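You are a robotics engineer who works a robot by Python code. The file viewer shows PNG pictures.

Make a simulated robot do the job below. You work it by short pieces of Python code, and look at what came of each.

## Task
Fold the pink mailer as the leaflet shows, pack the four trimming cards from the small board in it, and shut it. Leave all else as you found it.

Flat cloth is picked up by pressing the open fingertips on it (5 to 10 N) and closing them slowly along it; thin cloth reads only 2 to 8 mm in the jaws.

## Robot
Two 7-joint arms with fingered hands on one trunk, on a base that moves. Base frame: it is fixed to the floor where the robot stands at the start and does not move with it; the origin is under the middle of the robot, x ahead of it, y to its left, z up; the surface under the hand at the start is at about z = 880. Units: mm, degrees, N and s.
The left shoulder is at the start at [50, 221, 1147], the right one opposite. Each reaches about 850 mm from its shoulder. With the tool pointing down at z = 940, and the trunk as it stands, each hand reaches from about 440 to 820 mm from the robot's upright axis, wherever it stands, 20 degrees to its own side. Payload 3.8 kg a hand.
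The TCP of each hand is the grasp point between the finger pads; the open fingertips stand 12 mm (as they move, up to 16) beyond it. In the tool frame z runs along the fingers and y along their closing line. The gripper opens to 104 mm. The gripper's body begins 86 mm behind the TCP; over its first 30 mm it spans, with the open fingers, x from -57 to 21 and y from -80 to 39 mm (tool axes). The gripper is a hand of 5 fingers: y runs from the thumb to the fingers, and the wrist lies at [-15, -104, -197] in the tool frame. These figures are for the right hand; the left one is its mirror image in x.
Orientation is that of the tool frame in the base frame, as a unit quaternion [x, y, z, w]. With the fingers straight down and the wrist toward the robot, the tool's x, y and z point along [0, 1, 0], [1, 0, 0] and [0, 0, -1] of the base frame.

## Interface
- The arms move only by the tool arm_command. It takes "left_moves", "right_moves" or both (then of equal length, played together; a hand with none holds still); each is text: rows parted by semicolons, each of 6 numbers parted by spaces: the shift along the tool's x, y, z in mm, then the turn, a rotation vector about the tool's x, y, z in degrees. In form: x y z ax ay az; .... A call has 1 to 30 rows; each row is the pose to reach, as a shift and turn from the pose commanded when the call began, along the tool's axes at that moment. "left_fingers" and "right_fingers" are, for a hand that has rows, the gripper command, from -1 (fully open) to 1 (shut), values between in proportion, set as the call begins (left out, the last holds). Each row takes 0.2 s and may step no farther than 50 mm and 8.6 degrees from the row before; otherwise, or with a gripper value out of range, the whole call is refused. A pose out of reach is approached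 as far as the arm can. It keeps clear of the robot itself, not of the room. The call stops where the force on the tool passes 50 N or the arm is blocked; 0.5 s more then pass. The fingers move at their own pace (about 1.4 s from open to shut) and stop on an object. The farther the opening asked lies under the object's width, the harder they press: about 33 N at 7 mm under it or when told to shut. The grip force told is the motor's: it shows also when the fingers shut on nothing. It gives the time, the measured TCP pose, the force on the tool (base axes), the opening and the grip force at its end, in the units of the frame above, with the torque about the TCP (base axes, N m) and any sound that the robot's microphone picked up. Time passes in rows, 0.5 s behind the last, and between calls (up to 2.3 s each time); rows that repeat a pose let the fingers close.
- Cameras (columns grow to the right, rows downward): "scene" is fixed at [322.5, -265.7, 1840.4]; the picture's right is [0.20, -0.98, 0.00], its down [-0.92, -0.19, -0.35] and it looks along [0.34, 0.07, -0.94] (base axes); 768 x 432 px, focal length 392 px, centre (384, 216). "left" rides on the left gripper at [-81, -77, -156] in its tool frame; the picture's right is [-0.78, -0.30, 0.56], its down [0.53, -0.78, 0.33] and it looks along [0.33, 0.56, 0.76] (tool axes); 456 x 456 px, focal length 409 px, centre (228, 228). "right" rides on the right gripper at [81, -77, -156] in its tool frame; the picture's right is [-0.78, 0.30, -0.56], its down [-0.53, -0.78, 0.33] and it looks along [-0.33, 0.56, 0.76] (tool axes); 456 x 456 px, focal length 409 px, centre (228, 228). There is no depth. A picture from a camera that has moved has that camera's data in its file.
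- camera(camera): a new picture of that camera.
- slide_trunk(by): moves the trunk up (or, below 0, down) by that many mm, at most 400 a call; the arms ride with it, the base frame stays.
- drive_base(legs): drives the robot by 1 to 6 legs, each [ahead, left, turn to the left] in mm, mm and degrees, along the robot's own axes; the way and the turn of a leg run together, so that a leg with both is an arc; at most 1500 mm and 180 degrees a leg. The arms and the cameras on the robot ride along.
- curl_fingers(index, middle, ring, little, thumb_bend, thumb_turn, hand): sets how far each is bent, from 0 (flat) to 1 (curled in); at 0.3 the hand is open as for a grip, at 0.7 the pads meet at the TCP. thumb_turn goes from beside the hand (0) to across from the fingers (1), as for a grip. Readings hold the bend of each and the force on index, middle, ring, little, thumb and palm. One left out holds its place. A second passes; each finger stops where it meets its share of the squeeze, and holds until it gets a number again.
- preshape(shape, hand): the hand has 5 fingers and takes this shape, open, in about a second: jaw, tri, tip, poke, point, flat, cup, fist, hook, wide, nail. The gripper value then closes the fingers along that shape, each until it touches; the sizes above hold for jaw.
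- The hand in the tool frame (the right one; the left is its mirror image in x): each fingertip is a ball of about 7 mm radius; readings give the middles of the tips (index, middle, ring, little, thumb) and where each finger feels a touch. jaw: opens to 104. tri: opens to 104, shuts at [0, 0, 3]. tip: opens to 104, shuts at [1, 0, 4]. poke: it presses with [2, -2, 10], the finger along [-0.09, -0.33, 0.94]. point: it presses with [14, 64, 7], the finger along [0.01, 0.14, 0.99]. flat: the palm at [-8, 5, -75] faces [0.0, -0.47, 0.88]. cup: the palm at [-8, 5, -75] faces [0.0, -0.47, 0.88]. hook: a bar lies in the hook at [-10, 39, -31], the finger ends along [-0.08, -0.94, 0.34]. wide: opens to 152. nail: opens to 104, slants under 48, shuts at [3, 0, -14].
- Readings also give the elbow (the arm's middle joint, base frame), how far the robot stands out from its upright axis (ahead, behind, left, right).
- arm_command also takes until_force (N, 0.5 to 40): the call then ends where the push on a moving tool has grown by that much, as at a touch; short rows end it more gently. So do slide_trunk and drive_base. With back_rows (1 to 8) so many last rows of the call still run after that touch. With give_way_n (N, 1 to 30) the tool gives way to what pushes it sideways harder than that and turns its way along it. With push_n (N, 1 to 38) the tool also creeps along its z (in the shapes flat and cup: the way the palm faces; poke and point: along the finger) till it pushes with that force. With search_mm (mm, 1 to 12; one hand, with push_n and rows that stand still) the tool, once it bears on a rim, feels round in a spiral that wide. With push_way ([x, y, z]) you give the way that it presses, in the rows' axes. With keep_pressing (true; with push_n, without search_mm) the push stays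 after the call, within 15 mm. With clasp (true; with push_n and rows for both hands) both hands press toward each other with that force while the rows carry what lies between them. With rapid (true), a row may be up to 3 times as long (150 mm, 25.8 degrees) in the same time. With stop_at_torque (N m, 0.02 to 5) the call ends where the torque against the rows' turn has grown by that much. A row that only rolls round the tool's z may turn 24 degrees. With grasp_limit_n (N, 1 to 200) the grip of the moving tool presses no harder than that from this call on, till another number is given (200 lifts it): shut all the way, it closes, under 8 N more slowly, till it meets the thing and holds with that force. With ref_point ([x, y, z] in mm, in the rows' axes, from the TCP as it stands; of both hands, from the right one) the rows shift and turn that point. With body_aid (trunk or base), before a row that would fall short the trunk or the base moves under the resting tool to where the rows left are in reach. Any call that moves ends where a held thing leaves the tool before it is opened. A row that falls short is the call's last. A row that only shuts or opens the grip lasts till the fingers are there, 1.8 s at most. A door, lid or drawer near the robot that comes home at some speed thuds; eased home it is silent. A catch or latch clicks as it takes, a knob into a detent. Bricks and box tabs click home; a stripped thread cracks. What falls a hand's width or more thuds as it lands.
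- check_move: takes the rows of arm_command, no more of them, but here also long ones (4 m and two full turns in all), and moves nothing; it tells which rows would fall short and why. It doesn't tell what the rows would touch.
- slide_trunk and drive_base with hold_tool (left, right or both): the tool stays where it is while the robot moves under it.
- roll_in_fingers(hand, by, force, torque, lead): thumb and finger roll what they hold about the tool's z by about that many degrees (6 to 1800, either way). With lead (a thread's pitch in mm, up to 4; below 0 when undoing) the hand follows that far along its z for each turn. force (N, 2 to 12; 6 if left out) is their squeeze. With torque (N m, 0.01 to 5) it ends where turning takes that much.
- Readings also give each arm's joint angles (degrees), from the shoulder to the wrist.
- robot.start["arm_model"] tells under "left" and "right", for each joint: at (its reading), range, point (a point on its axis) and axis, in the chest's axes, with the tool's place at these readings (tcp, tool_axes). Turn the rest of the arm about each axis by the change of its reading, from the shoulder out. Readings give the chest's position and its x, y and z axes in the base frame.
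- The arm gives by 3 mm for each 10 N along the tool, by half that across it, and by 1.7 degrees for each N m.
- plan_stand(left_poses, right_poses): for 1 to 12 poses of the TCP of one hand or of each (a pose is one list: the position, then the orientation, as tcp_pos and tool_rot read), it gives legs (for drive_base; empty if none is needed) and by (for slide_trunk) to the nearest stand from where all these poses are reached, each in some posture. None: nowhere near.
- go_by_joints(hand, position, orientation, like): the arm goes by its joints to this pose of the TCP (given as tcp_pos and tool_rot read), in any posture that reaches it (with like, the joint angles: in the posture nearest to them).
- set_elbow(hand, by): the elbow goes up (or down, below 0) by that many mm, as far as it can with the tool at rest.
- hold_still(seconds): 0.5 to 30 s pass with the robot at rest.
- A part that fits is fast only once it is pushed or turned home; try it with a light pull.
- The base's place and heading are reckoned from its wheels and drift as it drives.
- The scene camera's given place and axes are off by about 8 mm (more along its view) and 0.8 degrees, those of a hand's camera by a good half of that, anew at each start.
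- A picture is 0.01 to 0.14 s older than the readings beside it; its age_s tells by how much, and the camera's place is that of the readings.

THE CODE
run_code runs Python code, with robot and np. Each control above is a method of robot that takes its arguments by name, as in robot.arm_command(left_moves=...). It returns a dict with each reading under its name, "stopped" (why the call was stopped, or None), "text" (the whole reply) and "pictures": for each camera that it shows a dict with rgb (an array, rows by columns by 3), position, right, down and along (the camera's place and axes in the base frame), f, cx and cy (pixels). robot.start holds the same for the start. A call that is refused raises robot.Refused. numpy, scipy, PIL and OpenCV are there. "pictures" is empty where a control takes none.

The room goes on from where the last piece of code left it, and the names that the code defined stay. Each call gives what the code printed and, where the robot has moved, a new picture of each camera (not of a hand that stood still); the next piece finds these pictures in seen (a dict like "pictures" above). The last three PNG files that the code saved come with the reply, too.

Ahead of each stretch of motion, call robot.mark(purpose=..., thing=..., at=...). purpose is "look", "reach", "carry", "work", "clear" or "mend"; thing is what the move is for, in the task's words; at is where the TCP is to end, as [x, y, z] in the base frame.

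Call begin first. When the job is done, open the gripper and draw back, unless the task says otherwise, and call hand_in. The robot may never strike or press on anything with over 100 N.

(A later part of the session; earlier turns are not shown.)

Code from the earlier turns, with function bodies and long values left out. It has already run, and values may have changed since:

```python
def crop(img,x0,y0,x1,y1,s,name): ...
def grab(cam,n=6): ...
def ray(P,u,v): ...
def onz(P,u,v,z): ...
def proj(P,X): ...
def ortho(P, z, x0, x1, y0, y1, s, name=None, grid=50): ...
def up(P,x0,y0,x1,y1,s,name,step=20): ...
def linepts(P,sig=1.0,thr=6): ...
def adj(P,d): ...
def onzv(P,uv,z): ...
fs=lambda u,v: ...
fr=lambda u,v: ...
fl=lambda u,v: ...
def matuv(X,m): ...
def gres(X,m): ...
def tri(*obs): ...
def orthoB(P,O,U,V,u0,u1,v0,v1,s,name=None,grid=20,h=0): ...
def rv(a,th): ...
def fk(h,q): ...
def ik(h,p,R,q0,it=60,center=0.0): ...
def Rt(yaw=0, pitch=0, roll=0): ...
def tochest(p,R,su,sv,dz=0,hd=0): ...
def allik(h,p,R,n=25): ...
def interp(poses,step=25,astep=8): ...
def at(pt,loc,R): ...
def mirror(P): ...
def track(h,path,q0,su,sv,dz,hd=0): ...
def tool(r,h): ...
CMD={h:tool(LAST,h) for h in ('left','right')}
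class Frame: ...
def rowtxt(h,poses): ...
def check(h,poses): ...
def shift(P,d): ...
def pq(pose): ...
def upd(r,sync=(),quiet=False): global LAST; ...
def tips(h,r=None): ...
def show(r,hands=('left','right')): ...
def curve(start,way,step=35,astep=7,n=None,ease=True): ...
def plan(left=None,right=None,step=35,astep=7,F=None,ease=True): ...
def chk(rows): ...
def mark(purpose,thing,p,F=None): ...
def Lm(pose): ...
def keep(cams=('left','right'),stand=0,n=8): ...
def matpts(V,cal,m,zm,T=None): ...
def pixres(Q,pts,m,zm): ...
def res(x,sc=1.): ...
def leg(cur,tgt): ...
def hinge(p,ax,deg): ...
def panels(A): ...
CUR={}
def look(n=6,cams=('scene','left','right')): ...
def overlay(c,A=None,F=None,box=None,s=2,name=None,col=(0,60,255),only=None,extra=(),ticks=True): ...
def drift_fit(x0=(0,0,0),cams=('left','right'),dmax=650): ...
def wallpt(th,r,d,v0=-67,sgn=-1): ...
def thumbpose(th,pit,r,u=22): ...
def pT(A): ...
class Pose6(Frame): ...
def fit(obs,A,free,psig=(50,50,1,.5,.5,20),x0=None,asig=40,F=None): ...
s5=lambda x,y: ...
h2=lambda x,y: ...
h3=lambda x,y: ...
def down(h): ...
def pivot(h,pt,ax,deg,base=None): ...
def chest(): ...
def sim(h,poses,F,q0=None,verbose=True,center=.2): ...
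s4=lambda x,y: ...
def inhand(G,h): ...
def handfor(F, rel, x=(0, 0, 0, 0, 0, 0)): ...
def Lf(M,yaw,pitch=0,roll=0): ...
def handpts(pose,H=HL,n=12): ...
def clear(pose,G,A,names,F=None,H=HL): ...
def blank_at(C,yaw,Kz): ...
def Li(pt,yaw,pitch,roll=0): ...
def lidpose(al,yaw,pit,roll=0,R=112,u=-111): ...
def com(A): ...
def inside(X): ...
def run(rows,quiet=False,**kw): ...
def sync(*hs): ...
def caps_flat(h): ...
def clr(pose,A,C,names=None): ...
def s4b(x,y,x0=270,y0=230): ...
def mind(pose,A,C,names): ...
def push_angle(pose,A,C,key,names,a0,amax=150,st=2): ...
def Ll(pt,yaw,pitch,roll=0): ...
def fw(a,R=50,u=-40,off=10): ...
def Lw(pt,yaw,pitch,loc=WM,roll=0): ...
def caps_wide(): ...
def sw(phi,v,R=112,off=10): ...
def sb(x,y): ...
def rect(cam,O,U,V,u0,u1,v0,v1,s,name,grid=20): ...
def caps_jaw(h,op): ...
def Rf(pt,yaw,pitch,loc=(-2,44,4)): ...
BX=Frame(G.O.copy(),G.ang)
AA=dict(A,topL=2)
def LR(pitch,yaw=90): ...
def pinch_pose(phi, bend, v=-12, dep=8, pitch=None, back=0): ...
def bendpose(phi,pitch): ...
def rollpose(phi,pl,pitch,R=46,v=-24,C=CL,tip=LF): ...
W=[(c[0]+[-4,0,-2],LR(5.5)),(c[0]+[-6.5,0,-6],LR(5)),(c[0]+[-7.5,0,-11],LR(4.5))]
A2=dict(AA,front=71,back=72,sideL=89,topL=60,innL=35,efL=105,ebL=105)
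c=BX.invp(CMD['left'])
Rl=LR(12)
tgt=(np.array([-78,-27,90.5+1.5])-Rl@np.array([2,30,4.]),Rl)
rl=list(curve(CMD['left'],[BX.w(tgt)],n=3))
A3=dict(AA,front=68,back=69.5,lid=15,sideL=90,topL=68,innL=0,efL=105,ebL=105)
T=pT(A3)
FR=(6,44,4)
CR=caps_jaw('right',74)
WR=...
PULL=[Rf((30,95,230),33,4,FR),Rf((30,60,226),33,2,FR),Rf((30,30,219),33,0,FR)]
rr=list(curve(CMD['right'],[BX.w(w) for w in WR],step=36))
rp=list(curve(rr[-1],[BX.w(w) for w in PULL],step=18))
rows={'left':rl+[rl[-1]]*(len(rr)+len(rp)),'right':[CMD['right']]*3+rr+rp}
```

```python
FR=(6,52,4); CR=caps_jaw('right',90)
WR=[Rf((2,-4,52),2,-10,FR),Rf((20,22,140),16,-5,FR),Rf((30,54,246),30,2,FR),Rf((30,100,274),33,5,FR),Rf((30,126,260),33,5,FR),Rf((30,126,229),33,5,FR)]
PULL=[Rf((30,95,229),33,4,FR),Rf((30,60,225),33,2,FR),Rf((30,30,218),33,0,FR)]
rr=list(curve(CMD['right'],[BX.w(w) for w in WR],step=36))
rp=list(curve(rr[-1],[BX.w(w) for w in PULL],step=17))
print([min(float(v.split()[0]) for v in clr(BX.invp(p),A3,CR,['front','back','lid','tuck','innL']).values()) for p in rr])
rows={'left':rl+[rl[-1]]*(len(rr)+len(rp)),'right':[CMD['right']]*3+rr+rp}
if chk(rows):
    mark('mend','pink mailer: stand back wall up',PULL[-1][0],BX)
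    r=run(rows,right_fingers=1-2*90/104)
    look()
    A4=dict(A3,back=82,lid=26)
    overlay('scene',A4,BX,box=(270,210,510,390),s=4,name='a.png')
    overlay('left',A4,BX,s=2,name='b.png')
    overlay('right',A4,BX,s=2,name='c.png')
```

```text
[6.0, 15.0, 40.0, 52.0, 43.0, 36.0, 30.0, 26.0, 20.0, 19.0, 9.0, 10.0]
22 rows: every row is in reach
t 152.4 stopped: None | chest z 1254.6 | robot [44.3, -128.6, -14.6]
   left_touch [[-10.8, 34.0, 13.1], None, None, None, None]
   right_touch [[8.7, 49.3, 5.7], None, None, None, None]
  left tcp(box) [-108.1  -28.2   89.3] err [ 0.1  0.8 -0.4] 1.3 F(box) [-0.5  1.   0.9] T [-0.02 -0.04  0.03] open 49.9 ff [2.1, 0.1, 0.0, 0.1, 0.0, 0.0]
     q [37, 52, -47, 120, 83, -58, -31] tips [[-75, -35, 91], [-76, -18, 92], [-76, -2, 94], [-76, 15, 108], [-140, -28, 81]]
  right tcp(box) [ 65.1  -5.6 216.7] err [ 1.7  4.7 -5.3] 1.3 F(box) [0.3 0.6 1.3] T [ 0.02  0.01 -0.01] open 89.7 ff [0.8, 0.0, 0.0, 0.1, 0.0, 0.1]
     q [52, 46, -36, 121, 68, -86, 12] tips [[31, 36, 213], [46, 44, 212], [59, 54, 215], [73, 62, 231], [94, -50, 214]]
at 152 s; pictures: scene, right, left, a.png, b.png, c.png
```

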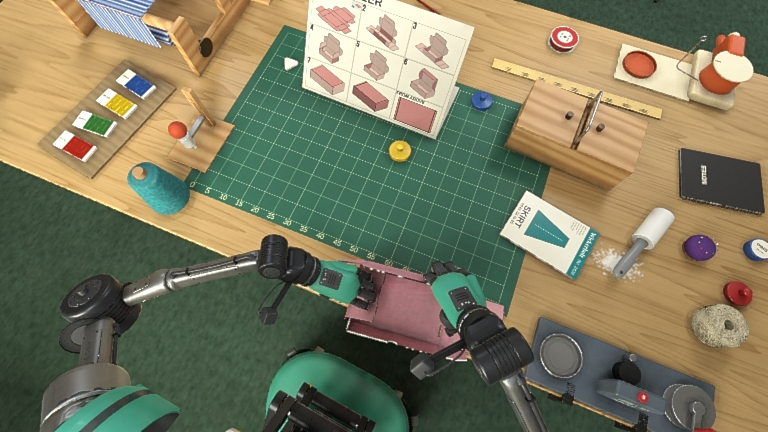

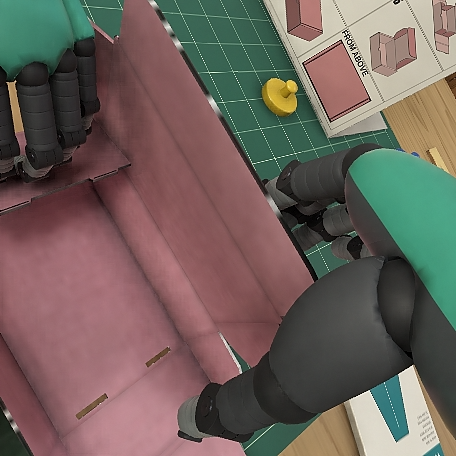

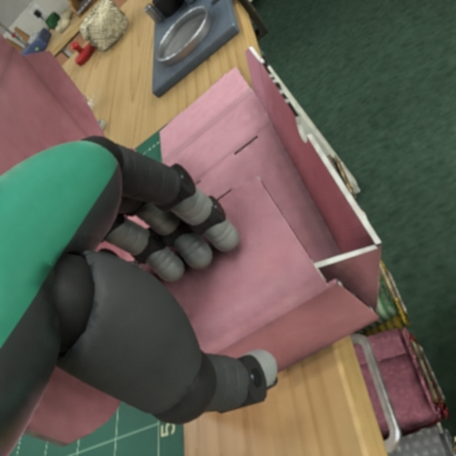

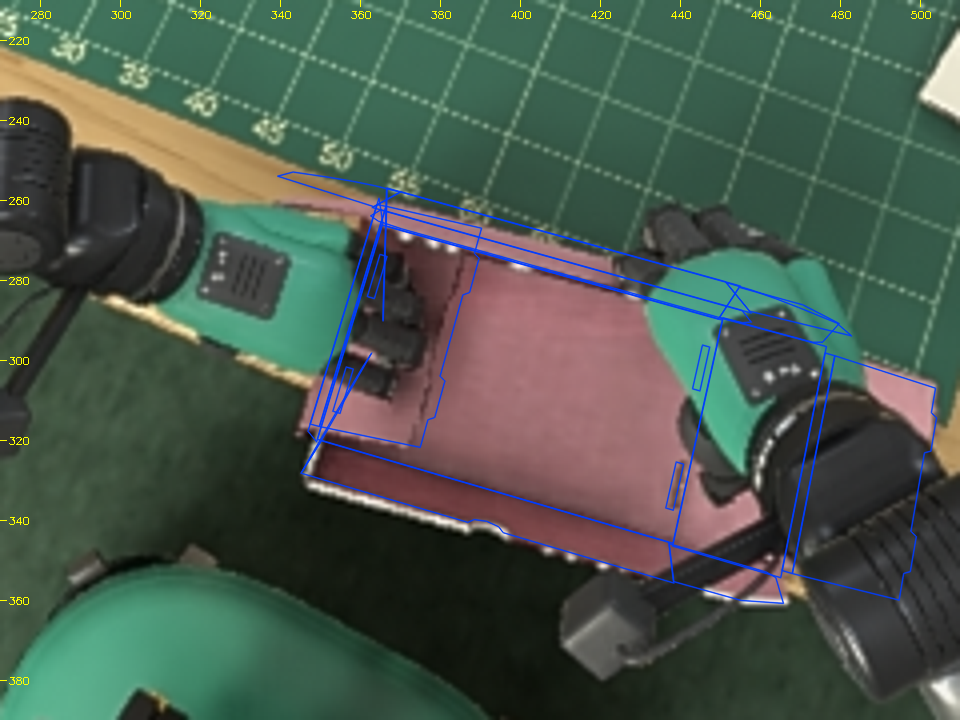

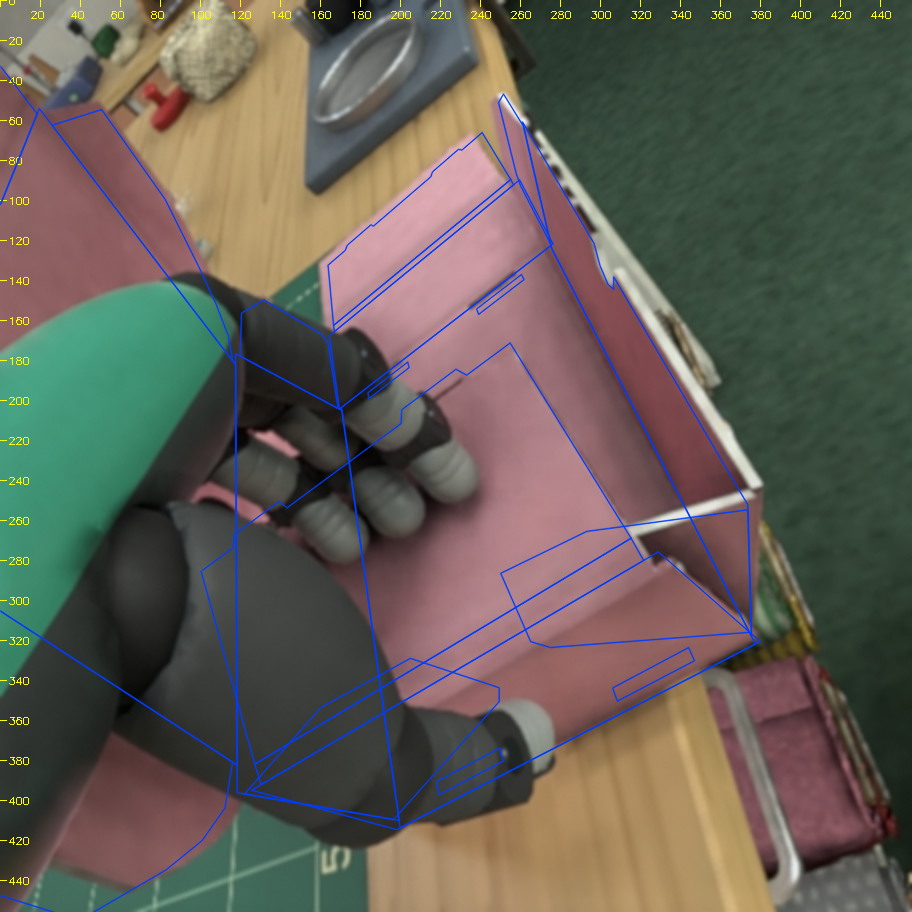

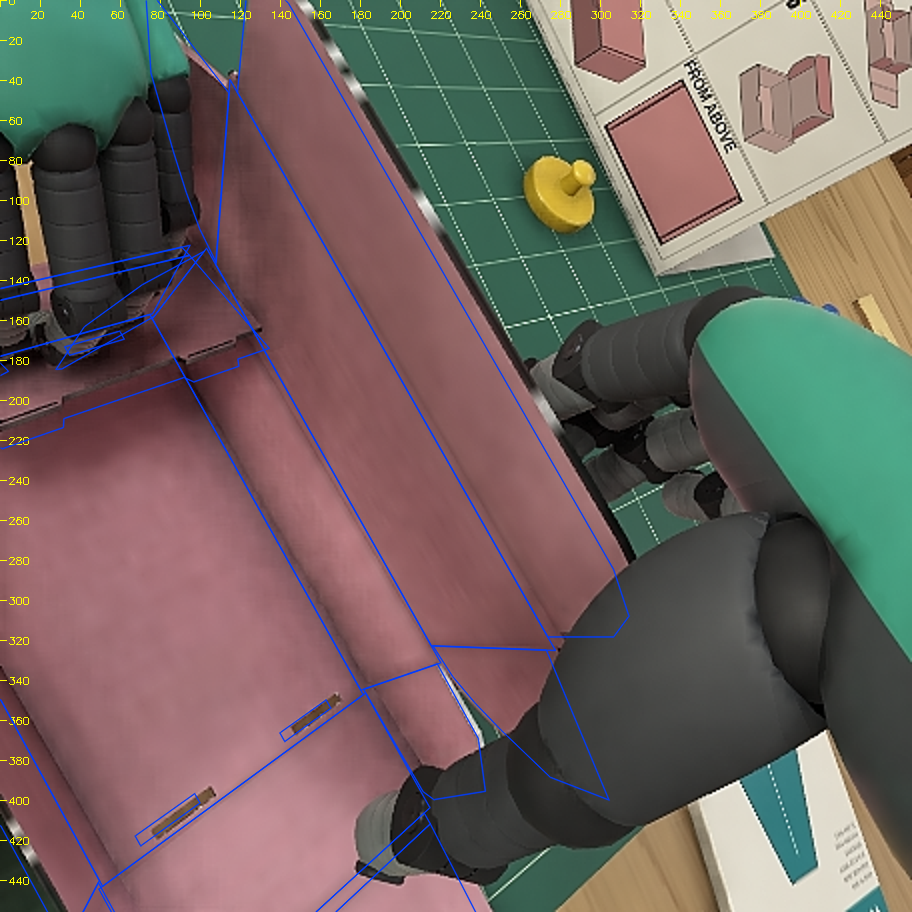

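```python
sync('right')
FR=(6,59,4); CR=caps_jaw('right',104); F2=(-2,59,4)
A4=dict(A3,back=80,lid=18)
REL=[Rf((30,62,226),33,2,FR),Rf((30,84,234),33,3,FR)]
WR=[Rf((30,86,268),33,4,FR),Rf((30,40,276),32,2,FR),Rf((30,-4,230),27,-4,FR),Rf((32,-8,130),14,-13,FR),Rf((34,-8,50),4,-18,FR),Rf((40,-6,20),2,-18,F2),Rf((40,0,12),2,-18,F2)]
rr=list(curve(CMD['right'],[BX.w(w) for w in REL],step=13))
rr+=list(curve(rr[-1],[BX.w(w) for w in WR],step=34))+[BX.w(Rf((40,1,z),2,-18,F2)) for z in (5,-1)]
for p in rr:
    p=BX.invp(p); print((p[0]+p[1]@FR).round(),clr(p,A4,CR,['front','back','lid','tuck','innL']))
sim('right',WR,BX)
rows={'right':rr}; chk(rows)
```

```text
[ 29.  45. 216.] {'i': '-5 tuck@1.0', 'm': '-8 tuck@0.6', 'r': '-1 tuck@0.0', 'l': '10 tuck@0.0', 't': '88 tuck@2.0', 'e': '79 tuck@0.2', 'p': '56 tuck@0.9'}
[ 30.  56. 223.] {'i': '-7 tuck@0.2', 'm': '-0 tuck@0.0', 'r': '10 tuck@0.0', 'l': '21 tuck@0.0', 't': '81 tuck@1.6', 'e': '74 tuck@0.0', 'p': '59 tuck@0.8'}
[ 30.  67. 228.] {'i': '2 tuck@0.0', 'm': '11 tuck@0.0', 'r': '22 tuck@0.0', 'l': '32 tuck@0.0', 't': '72 tuck@1.5', 'e': '68 tuck@0.0', 'p': '61 tuck@0.6'}
[ 30.  78. 232.] {'i': '14 tuck@0.0', 'm': '23 tuck@0.0', 'r': '33 tuck@0.0', 'l': '44 tuck@0.0', 't': '62 tuck@1.2', 'e': '62 tuck@0.0', 'p': '62 tuck@0.5'}
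[ 30.  84. 234.] {'i': '20 tuck@0.0', 'm': '29 tuck@0.0', 'r': '39 tuck@0.0', 'l': '50 tuck@0.0', 't': '57 tuck@1.2', 'e': '59 tuck@0.0', 'p': '63 tuck@0.5'}
[ 30.  86. 251.] {'i': '24 tuck@0.0', 'm': '33 tuck@0.0', 'r': '43 tuck@0.0', 'l': '54 tuck@0.0', 't': '57 tuck@0.1', 'e': '70 tuck@0.0', 'p': '79 tuck@0.5'}
[ 30.  73. 274.] {'i': '24 tuck@0.0', 'm': '30 tuck@0.0', 'r': '40 tuck@0.0', 'l': '56 tuck@0.0', 't': '73 tuck@0.0', 'e': '96 tuck@0.0', 'p': '103 tuck@0.6'}
[ 30.  41. 276.] {'i': '23 tuck@0.0', 'm': '21 tuck@0.0', 'r': '25 tuck@0.0', 'l': '40 tuck@0.0', 't': '105 tuck@0.0', 'e': '119 tuck@0.0', 'p': '113 tuck@1.0'}
[ 30.  14. 260.] {'i': '33 tuck@0.0', 'm': '25 tuck@0.0', 'r': '19 tuck@0.0', 'l': '25 tuck@0.0', 't': '132 tuck@0.1', 'e': '132 tuck@0.0', 'p': '111 tuck@1.0'}
[ 30.  -4. 232.] {'i': '41 tuck@1.0', 'm': '33 tuck@1.0', 'r': '26 tuck@1.0', 'l': '22 tuck@0.4', 't': '143 tuck@2.0', 'e': '132 tuck@0.9', 'p': '98 tuck@1.0'}
[ 30.  -7. 196.] {'i': '45 tuck@2.0', 'm': '39 tuck@2.0', 'r': '31 tuck@2.0', 'l': '23 tuck@1.9', 't': '139 tuck@2.0', 'e': '118 tuck@1.0', 'p': '78 tuck@1.0'}
[ 31.  -8. 161.] {'i': '49 tuck@2.0', 'm': '44 tuck@2.0', 'r': '38 tuck@2.0', 'l': '30 tuck@2.0', 't': '121 front@0.0', 'e': '108 tuck@1.0', 'p': '66 tuck@1.0'}
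[ 32.  -8. 127.] {'i': '52 lid@2.0', 'm': '48 lid@2.0', 'r': '43 lid@2.0', 'l': '36 lid@2.0', 't': '93 front@0.0', 'e': '104 tuck@1.0', 'p': '64 tuck@1.0'}
[33. -8. 92.] {'i': '55 lid@2.0', 'm': '52 lid@2.0', 'r': '48 lid@2.0', 'l': '43 lid@2.0', 't': '66 front@0.0', 'e': '105 tuck@1.0', 'p': '68 tuck@1.0'}
[34. -8. 58.] {'i': '58 lid@2.0', 'm': '57 lid@2.0', 'r': '54 lid@2.0', 'l': '49 lid@2.0', 't': '39 front@0.0', 'e': '84 front@0.0', 'p': '73 lid@1.0'}
[32. -7. 26.] {'i': '58 front@0.0', 'm': '59 front@0.0', 'r': '59 back@1.0', 'l': '55 lid@2.0', 't': '18 front@0.2', 'e': '53 front@0.0', 'p': '71 innL@0.0'}
[32. -0. 12.] {'i': '52 back@1.0', 'm': '51 back@1.0', 'r': '50 back@1.0', 'l': '48 back@1.0', 't': '6 front@0.8', 'e': '41 front@0.0', 'p': '65 innL@0.0'}
[32.  1.  5.] {'i': '50 back@1.0', 'm': '49 back@1.0', 'r': '48 back@1.0', 'l': '45 back@1.0', 't': '3 front@1.1', 'e': '35 front@0.0', 'p': '63 innL@0.0'}
[32.  1. -1.] {'i': '49 back@1.0', 'm': '48 back@1.0', 'r': '47 back@1.0', 'l': '44 back@1.0', 't': '-1 front@1.2', 'e': '29 front@0.0', 'p': '61 innL@0.0'}
  e0 m32 [67, 47, -45, 112, 74, -80, 11] reach 396 elbow [ 327. -273.  298.]
  e0 m23 [74, 55, -51, 121, 80, -79, 18] reach 358 elbow [ 350. -300.  328.]
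  e0 m14 [77, 61, -60, 130, 79, -79, 29] reach 316 elbow [ 362. -321.  341.]
  e0 m15 [78, 56, -76, 129, 67, -80, 47] reach 321 elbow [ 350. -299.  330.]
  e0 m20 [73, 51, -84, 124, 59, -79, 59] reach 345 elbow [ 335. -282.  306.]
  e0 m22 [70, 49, -86, 122, 54, -77, 62] reach 355 elbow [ 330. -280.  292.]
  e0 m24 [69, 48, -86, 120, 53, -76, 61] reach 363 elbow [ 327. -278.  287.]
19 rows: every row is in reach
at 152 s; pictures: scene
```

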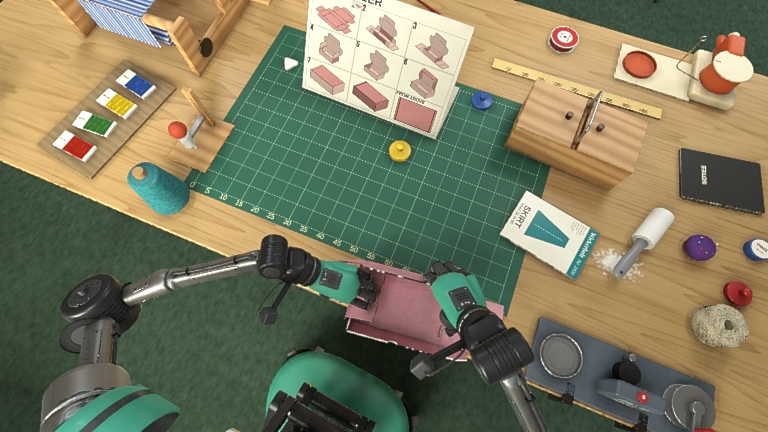

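```python
mark('clear','pink mailer: lid',BX.inv(rr[5][0]),BX)
r=run({'right':rr[:6]},right_fingers=-1)
look()
overlay('scene',A4,BX,box=(270,210,510,390),s=4,name='a.png')
overlay('left',A4,BX,s=2,name='b.png')
overlay('right',A4,BX,s=2,name='c.png')
```

```text
t 154.0 stopped: None | chest z 1254.6 | robot [44.3, -128.6, -14.6]
   left_touch [[-10.4, 34.0, 12.3], None, None, None, None]
  left tcp(box) [-108.1  -28.    89.2] err [ 0.   1.  -0.5] 1.3 F(box) [-0.2 -0.3  1.4] T [-0.01 -0.04  0.01] open 49.9 ff [1.6, 0.0, 0.0, 0.0, 0.0, 0.1]
     q [37, 52, -47, 120, 83, -58, -31] tips [[-76, -34, 91], [-76, -18, 92], [-76, -1, 94], [-76, 15, 108], [-140, -28, 81]]
  right tcp(box) [ 66.6  39.7 250.9] err [-0.6  0.5 -0. ] 0.3 F(box) [-0.1 -0.2 -1.1] T [-0.01 -0.   -0.01] open 96.2 ff [0.0, 0.0, 0.0, 0.0, 0.0, 0.1]
     q [58, 41, -36, 113, 68, -86, 8] tips [[29, 86, 251], [43, 95, 250], [57, 104, 254], [73, 109, 272], [100, -10, 245]]
at 162 s; pictures: scene, right, a.png, b.png, c.png
```

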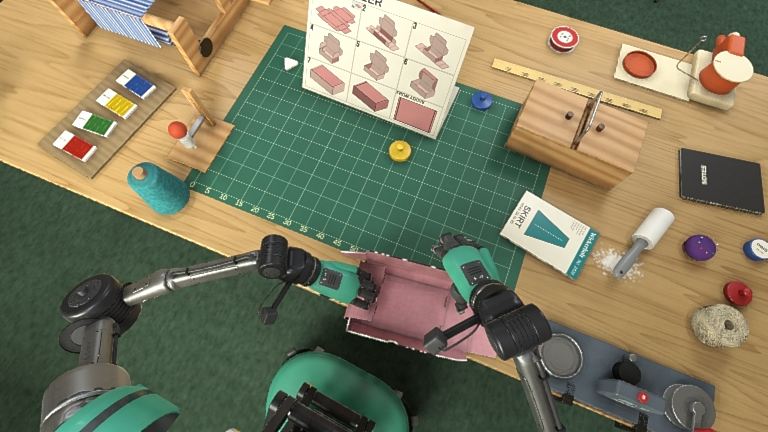

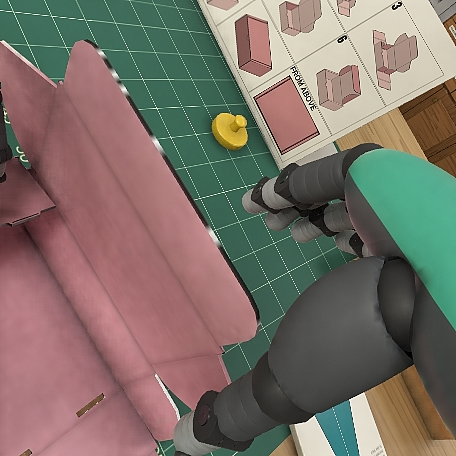

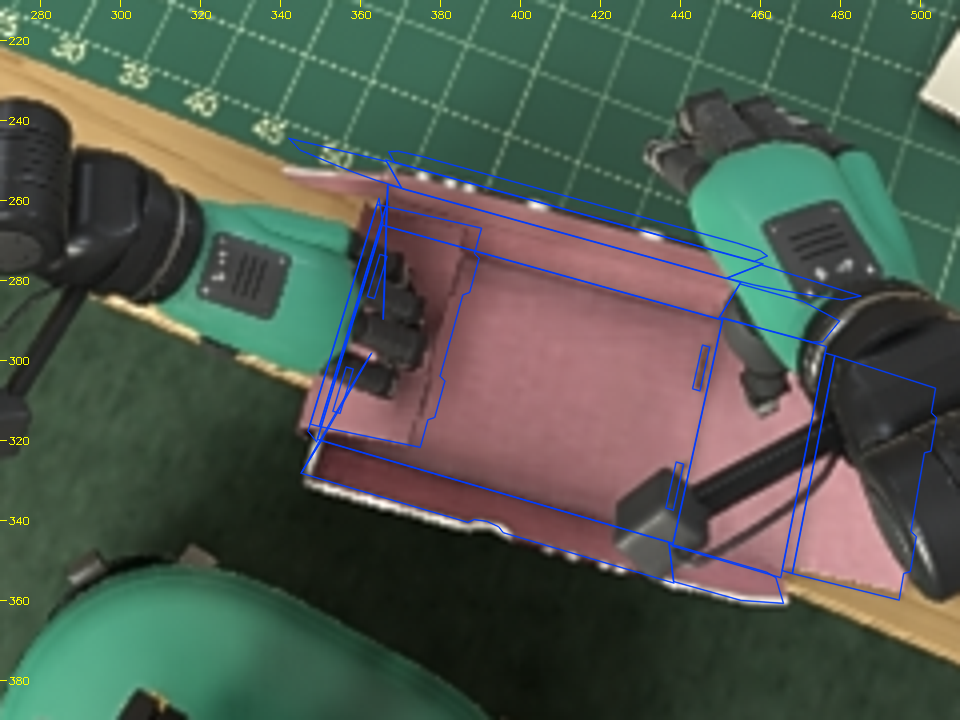

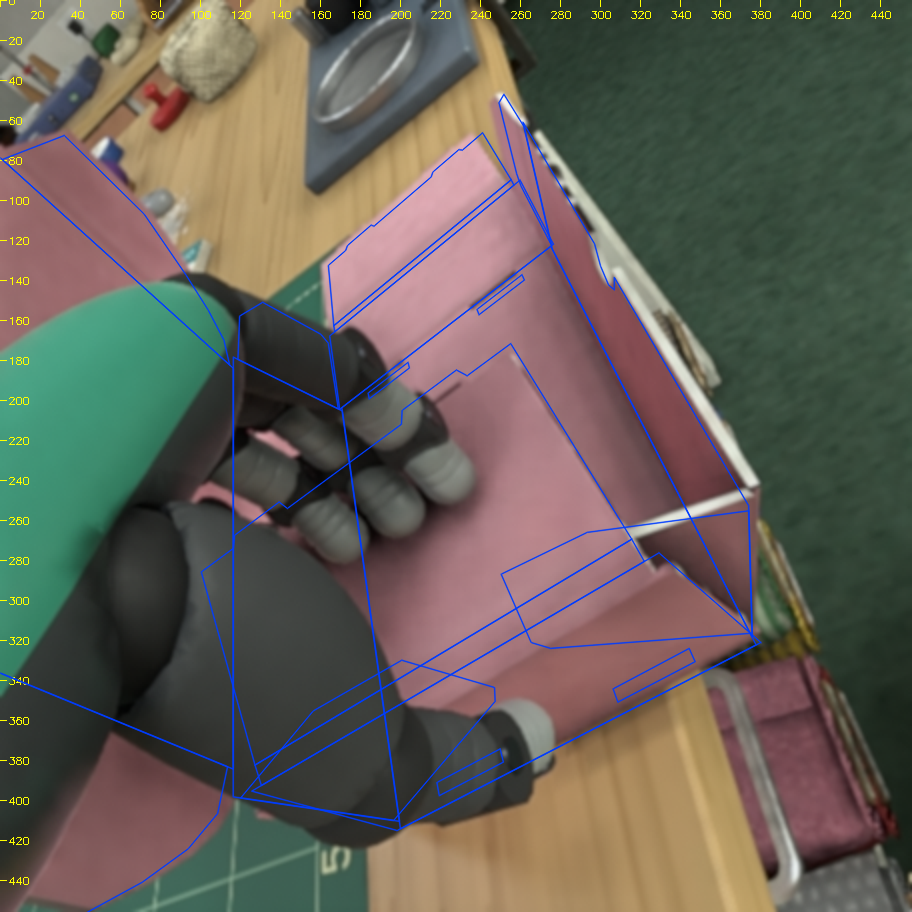

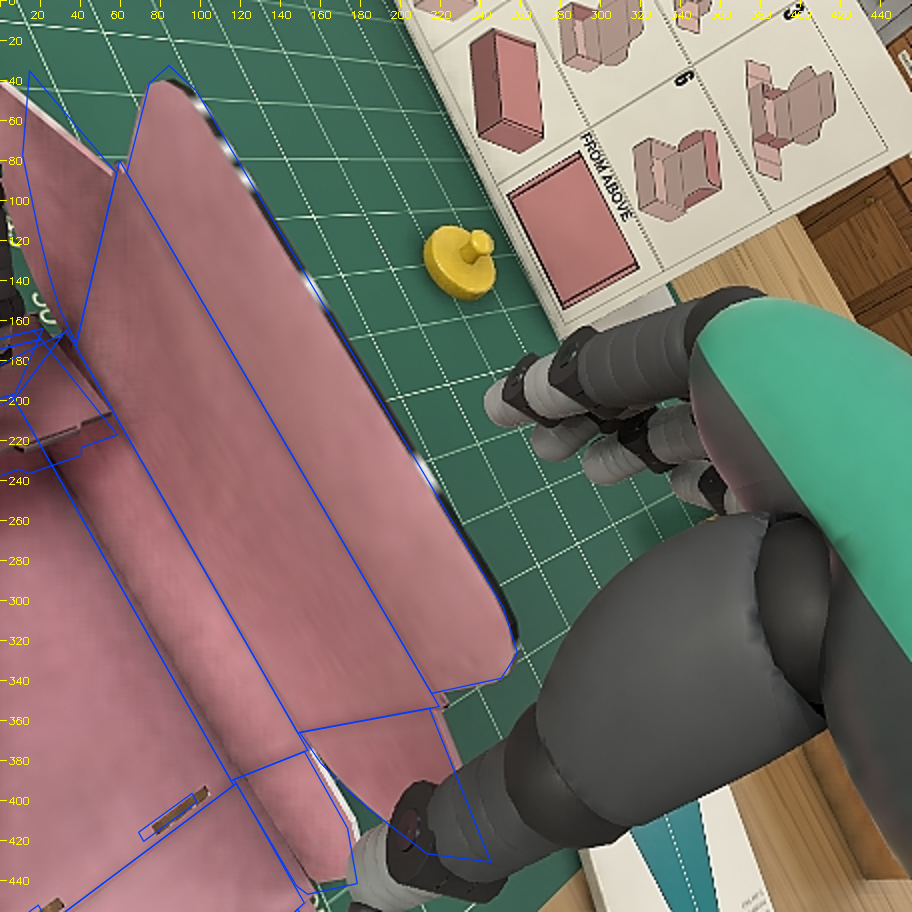

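```python
mark('reach','pink mailer: hold floor and front wall',Rf((40,1,7),2,-18,F2)[0],BX)
r=run({'right':rr[6:]})
print(r['right_bend'],r['right_fingertips'])
look()
overlay('left',A4,BX,s=2,name='b.png')
overlay('right',A4,BX,s=2,name='c.png')
```

```text
t 165.3 stopped: None | chest z 1253.7 | robot [44.3, -128.6, -14.6]
   left_touch [[-9.6, 33.7, 13.0], None, None, None, None]
   right_touch [None, [-8.2, 57.7, 11.0], None, None, [0.8, -47.3, -16.0]]
  left tcp(box) [-110.5  -28.6   86.9] err [-2.3  0.4 -2.8] 1.3 F(box) [-0.6 -0.2  1.7] T [ 0.02 -0.04  0.01] open 50.1 ff [1.4, 0.1, 0.1, 0.0, 0.0, 0.0]
     q [37, 52, -47, 120, 83, -58, -31] tips [[-79, -35, 89], [-77, -18, 89], [-78, -2, 92], [-79, 14, 105], [-143, -29, 78]]
  right tcp(box) [ 39.8 -51.   29.1] err [-0.2  2.9  8.1] 1.5 F(box) [ 2.1  0.1 15.7] T [ 0.75 -0.16 -0.1 ] open 94.3 ff [0.0, 14.1, 0.0, 0.0, 0.9, 0.0]
     q [39, 41, -55, 120, 39, -89, 47] tips [[32, 4, 9], [49, 2, 10], [65, 6, 12], [80, 10, 32], [42, -110, 45]]
[0.31, 0.33, 0.3, 0.31, 0.34, 0.97] [[6.3, 58.8, 3.0], [-11.4, 56.1, 3.5], [-27.1, 58.8, 0.4], [-42.9, 56.5, -19.4], [-0.1, -60.7, 1.3]]
at 173 s; pictures: scene, right, b.png, c.png
```

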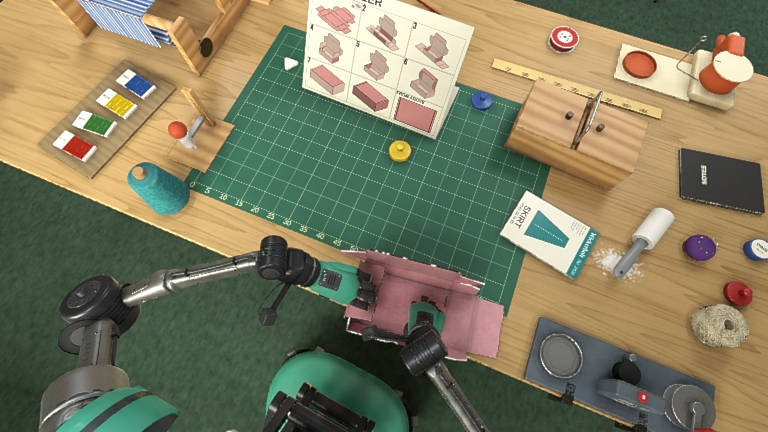

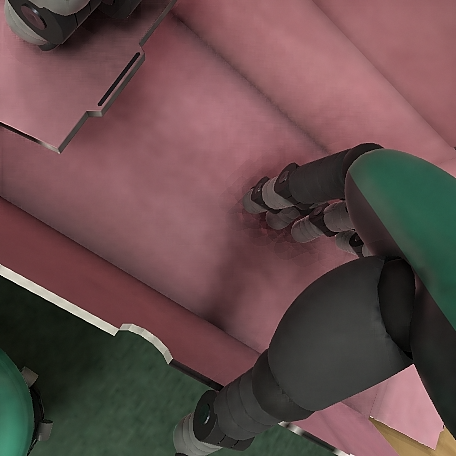

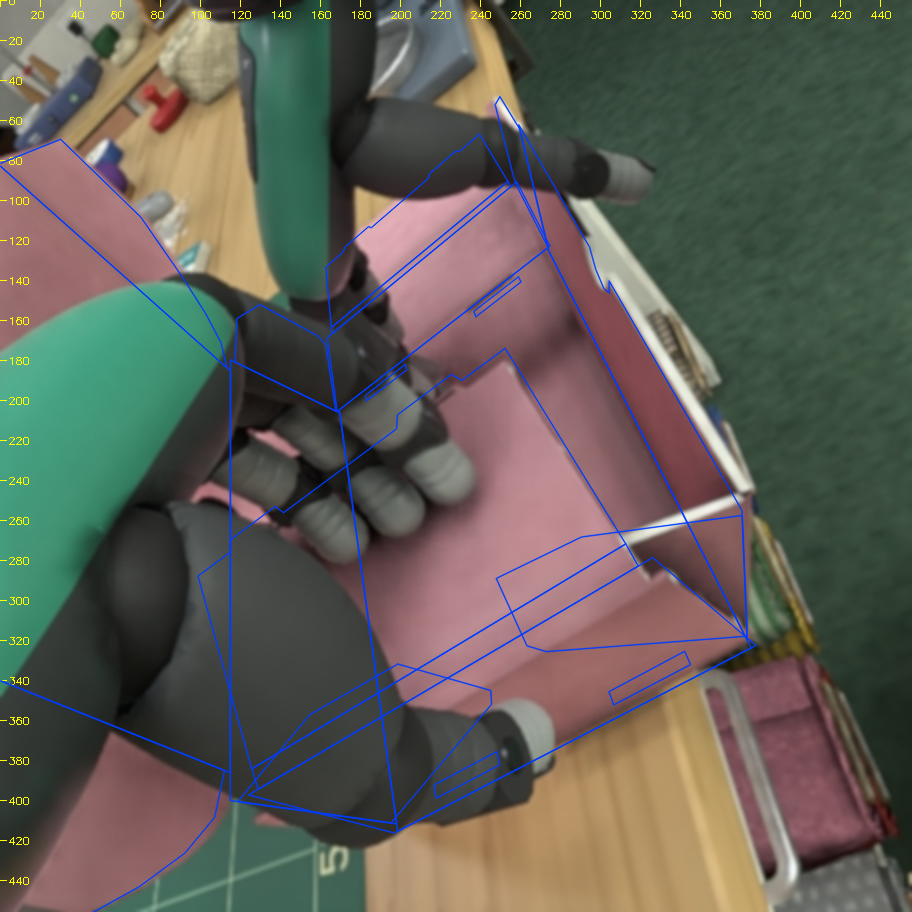

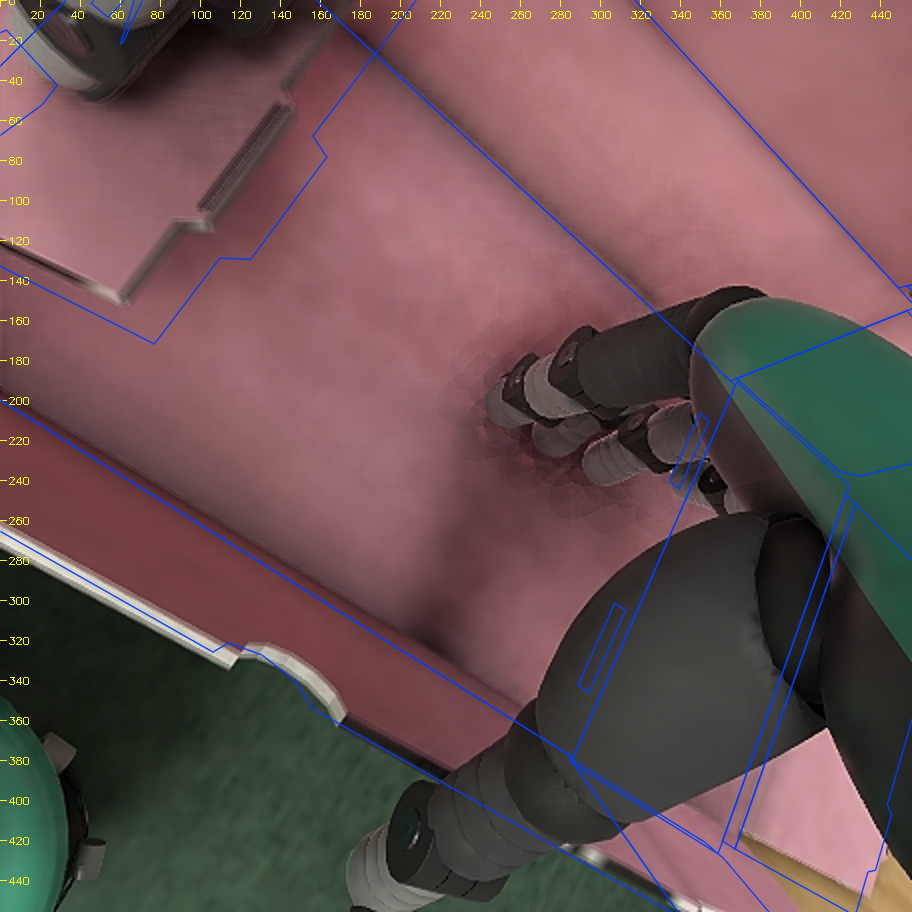

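```python
mark('work','pink mailer: front wall',BX.invp(CMD['right'])[0],BX)
r=robot.curl_fingers(thumb_bend=0.57,hand='right'); upd(r)
print(r['right_bend'],r['right_fingertips'])
look(n=2)
A4=dict(A4,front=86,sideL=86,topL=72,efL=95,ebL=95)
overlay('scene',A4,BX,box=(270,210,510,390),s=4,name='a.png')
overlay('left',A4,BX,s=2,name='b.png')
overlay('right',A4,BX,s=2,name='c.png')
```

```text
t 174.9 stopped: None | chest z 1253.6 | robot [44.4, -128.5, -14.6]
   left_mean force [-0.28, 0.3, 0.91]
   left_touch [[-10.2, 33.2, 11.1], None, None, None, None]
   right_mean force [-4.05, -0.15, 16.51]
   right_touch [None, [-8.5, 74.0, 8.6], None, None, None]
  left tcp(box) [-110.9  -28.8   87.1] err [-2.7  0.2 -2.6] 1.3 F(box) [-0.6  0.1  0.2] T [-0.04 -0.01 -0.02] open 50.2 ff [1.0, 0.0, 0.0, 0.0, 0.0, 0.1]
     q [37, 52, -47, 120, 83, -58, -31] tips [[-80, -35, 90], [-78, -17, 89], [-78, -2, 92], [-79, 14, 106], [-143, -29, 78]]
  right tcp(box) [ 38.9 -50.6  27.8] err [-1.   3.4  6.8] 2.6 F(box) [ 0.1  0.  16.5] T [ 1.08 -0.13 -0.02] open 59.9 ff [0.0, 15.7, 0.0, 0.1, 0.0, 0.0]
     q [39, 41, -55, 120, 38, -88, 48] tips [[30, 5, 9], [47, 17, 8], [64, 7, 12], [79, 11, 32], [31, -66, 30]]
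[0.31, 0.24, 0.3, 0.31, 0.6, 0.96] [[6.3, 58.8, 3.0], [-10.7, 70.2, 1.3], [-27.1, 58.8, 0.4], [-42.9, 56.5, -19.4], [8.1, -15.3, 1.7]]
at 175 s; pictures: scene, right, a.png, b.png, c.png
```

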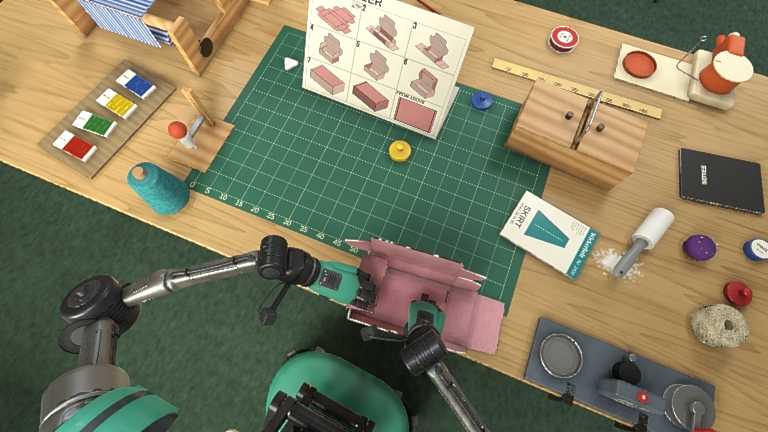

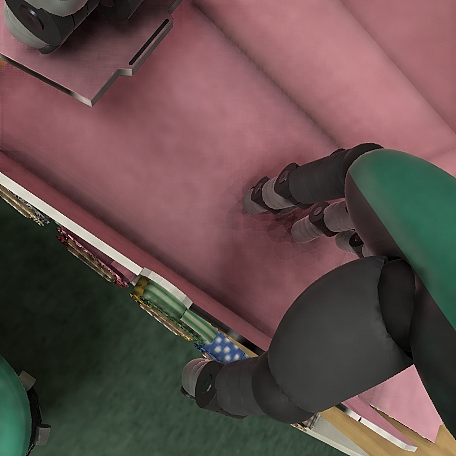

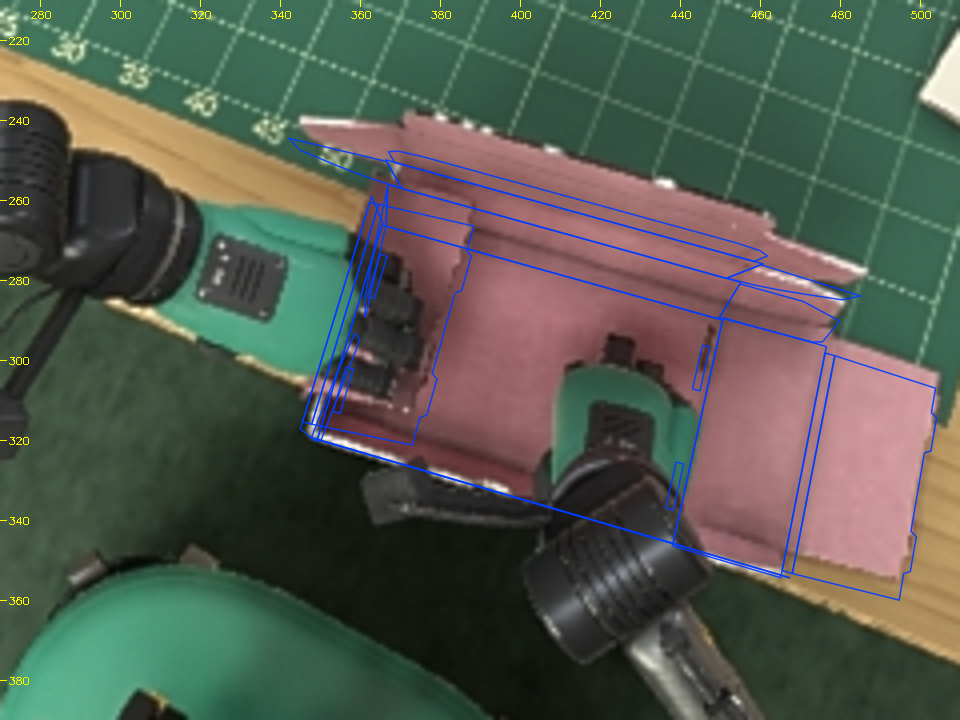

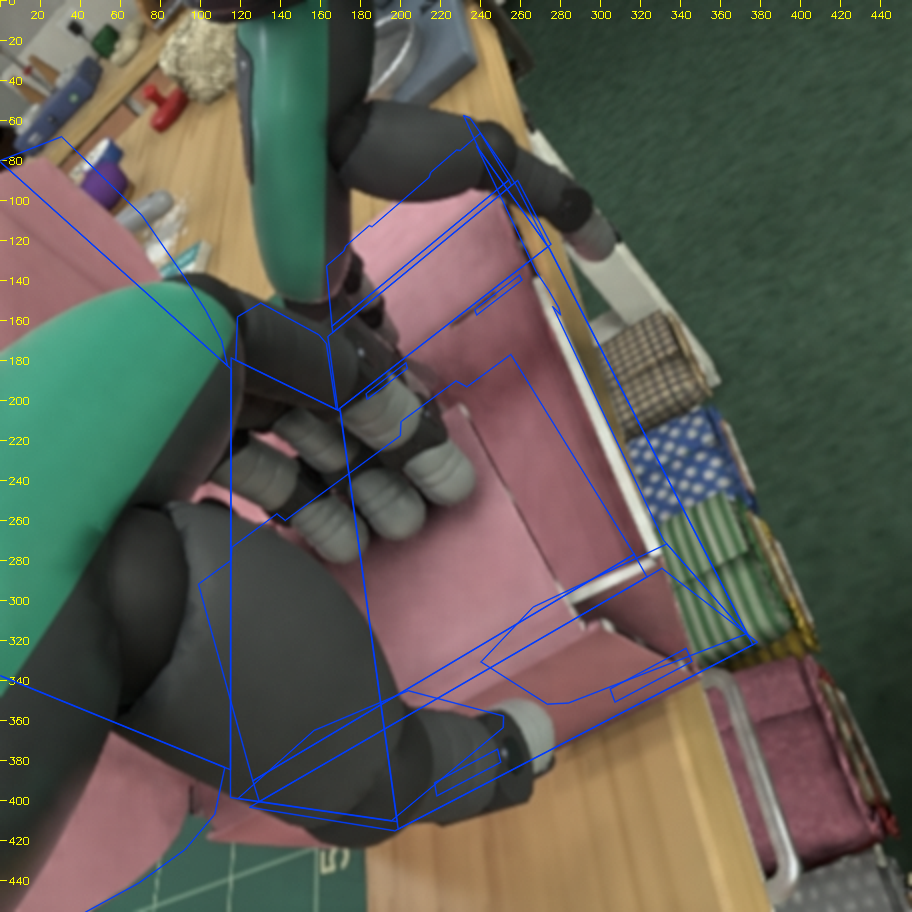

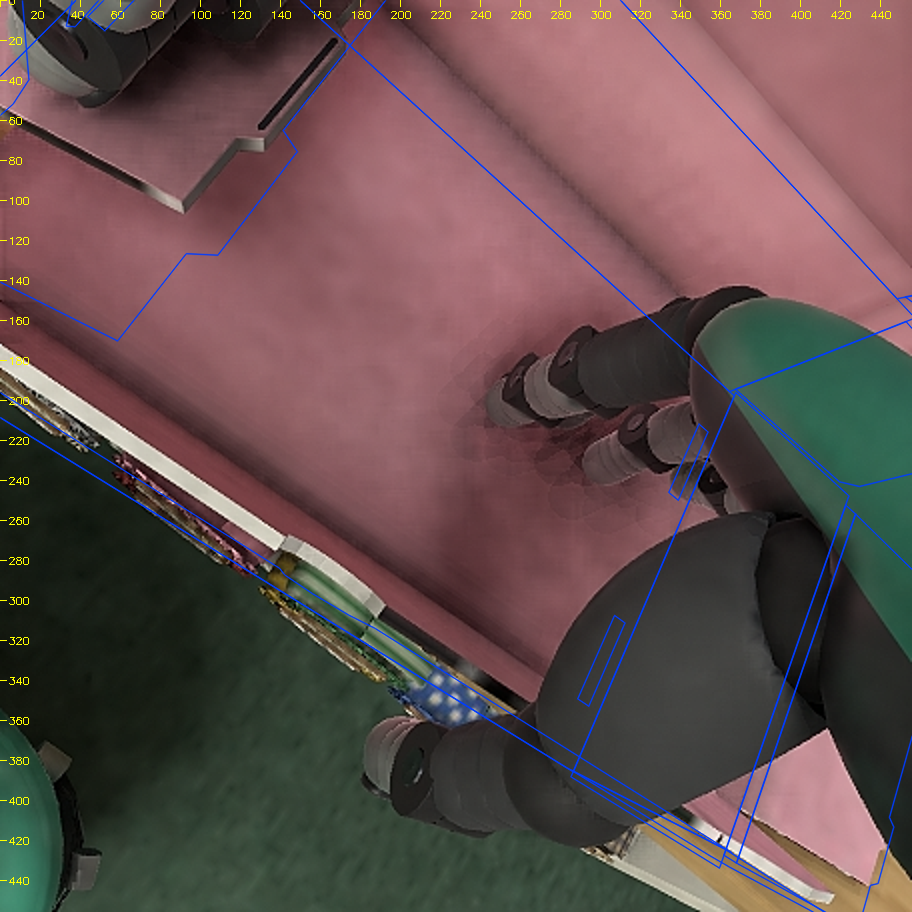

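```python
up(CUR['scene'],335,235,410,345,9,'a.png',step=10)
obs=[('right',h2(288,535),'front',(-10,-130)),('right',h2(386,600),'front',(10,-130)),('right',h2(0,345),'front',(-105,-130),(0,-130)),('right',h2(0,300),'floor',(-105,-67),(0,-67)),('right',h2(420,590),'floor',(-105,-67),(0,-67)),('right',h2(400,15),'floor',(-105,67),(0,67)),('right',h2(660,275),'floor',(-105,67),(0,67)),
('right',h2(186,210),'innL',(-240,-62)),('right',h2(264,150),'innL',(-243.5,-45)),('right',h2(878,893),'innR',(240,-62)),
('left',h2(657,557),'front',(-105.5,-130)),('left',h2(690,672),'sideL',(-108,-68.5)),('left',h2(603,620),'sideL',(-172,-68.5)),('left',h2(463,405),'innL',(-240,-62)),('left',h2(475,308),'floor',(101.7,-35)),
('scene',sb(710,337),'floor',(101.7,35)),('scene',sb(940,373),'innR',(240,62)),('scene',sb(900,577),'innR',(240,-62)),('scene',sb(866,271),'wingR',(151.5,236)),('scene',sb(847,307),'ebR',(168,112))]
G,A=fit(obs,dict(A4,front=77,wingL=10),['front','back','lid','sideL','topL'],psig=(40,40,1.5,0.6,0.6,10),x0=(0,18,0,0,0,-1),F=BX)
print([G.inv(t).round() for t in tips('right')]); print([G.inv(t).round() for t in tips('left')])
overlay('right',A,G,s=2,name='c.png')
overlay('left',A,G,s=2,name='b.png')
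```

```text
pose [ 0.6 17.6  1.5 -0.3 -0.3 -1. ] {'front': '74.0±0.5', 'back': '88.1±1.4', 'lid': '6.9±2.1', 'sideL': '83.0±0.5', 'topL': '77.3±1.3'} res [ 0.4  1.4 -1.6  0.3  0.1 -3.1 -2.7 -0.6  1.7 -2.8  3.7  3.3 -1.3 -0.6 -0.1 -5.9  1.5  2.7  0.9 -4.   1.9 -0.8  0.4 -2.7  2.2 -0.6  3.9  2.  -3.9
  2.4 -0.6  1.5  0.3 -0.6 -0.2]
[array([ 30., -12.,   8.]), array([46.,  0.,  6.]), array([63., -9., 10.]), array([79., -6., 30.]), array([ 33., -83.,  28.])]
[array([-79., -54.,  89.]), array([-78., -37.,  88.]), array([-78., -22.,  91.]), array([-79.,  -5., 105.]), array([-143.,  -49.,   78.])]
at 175 s; pictures: a.png, c.png, b.png
```

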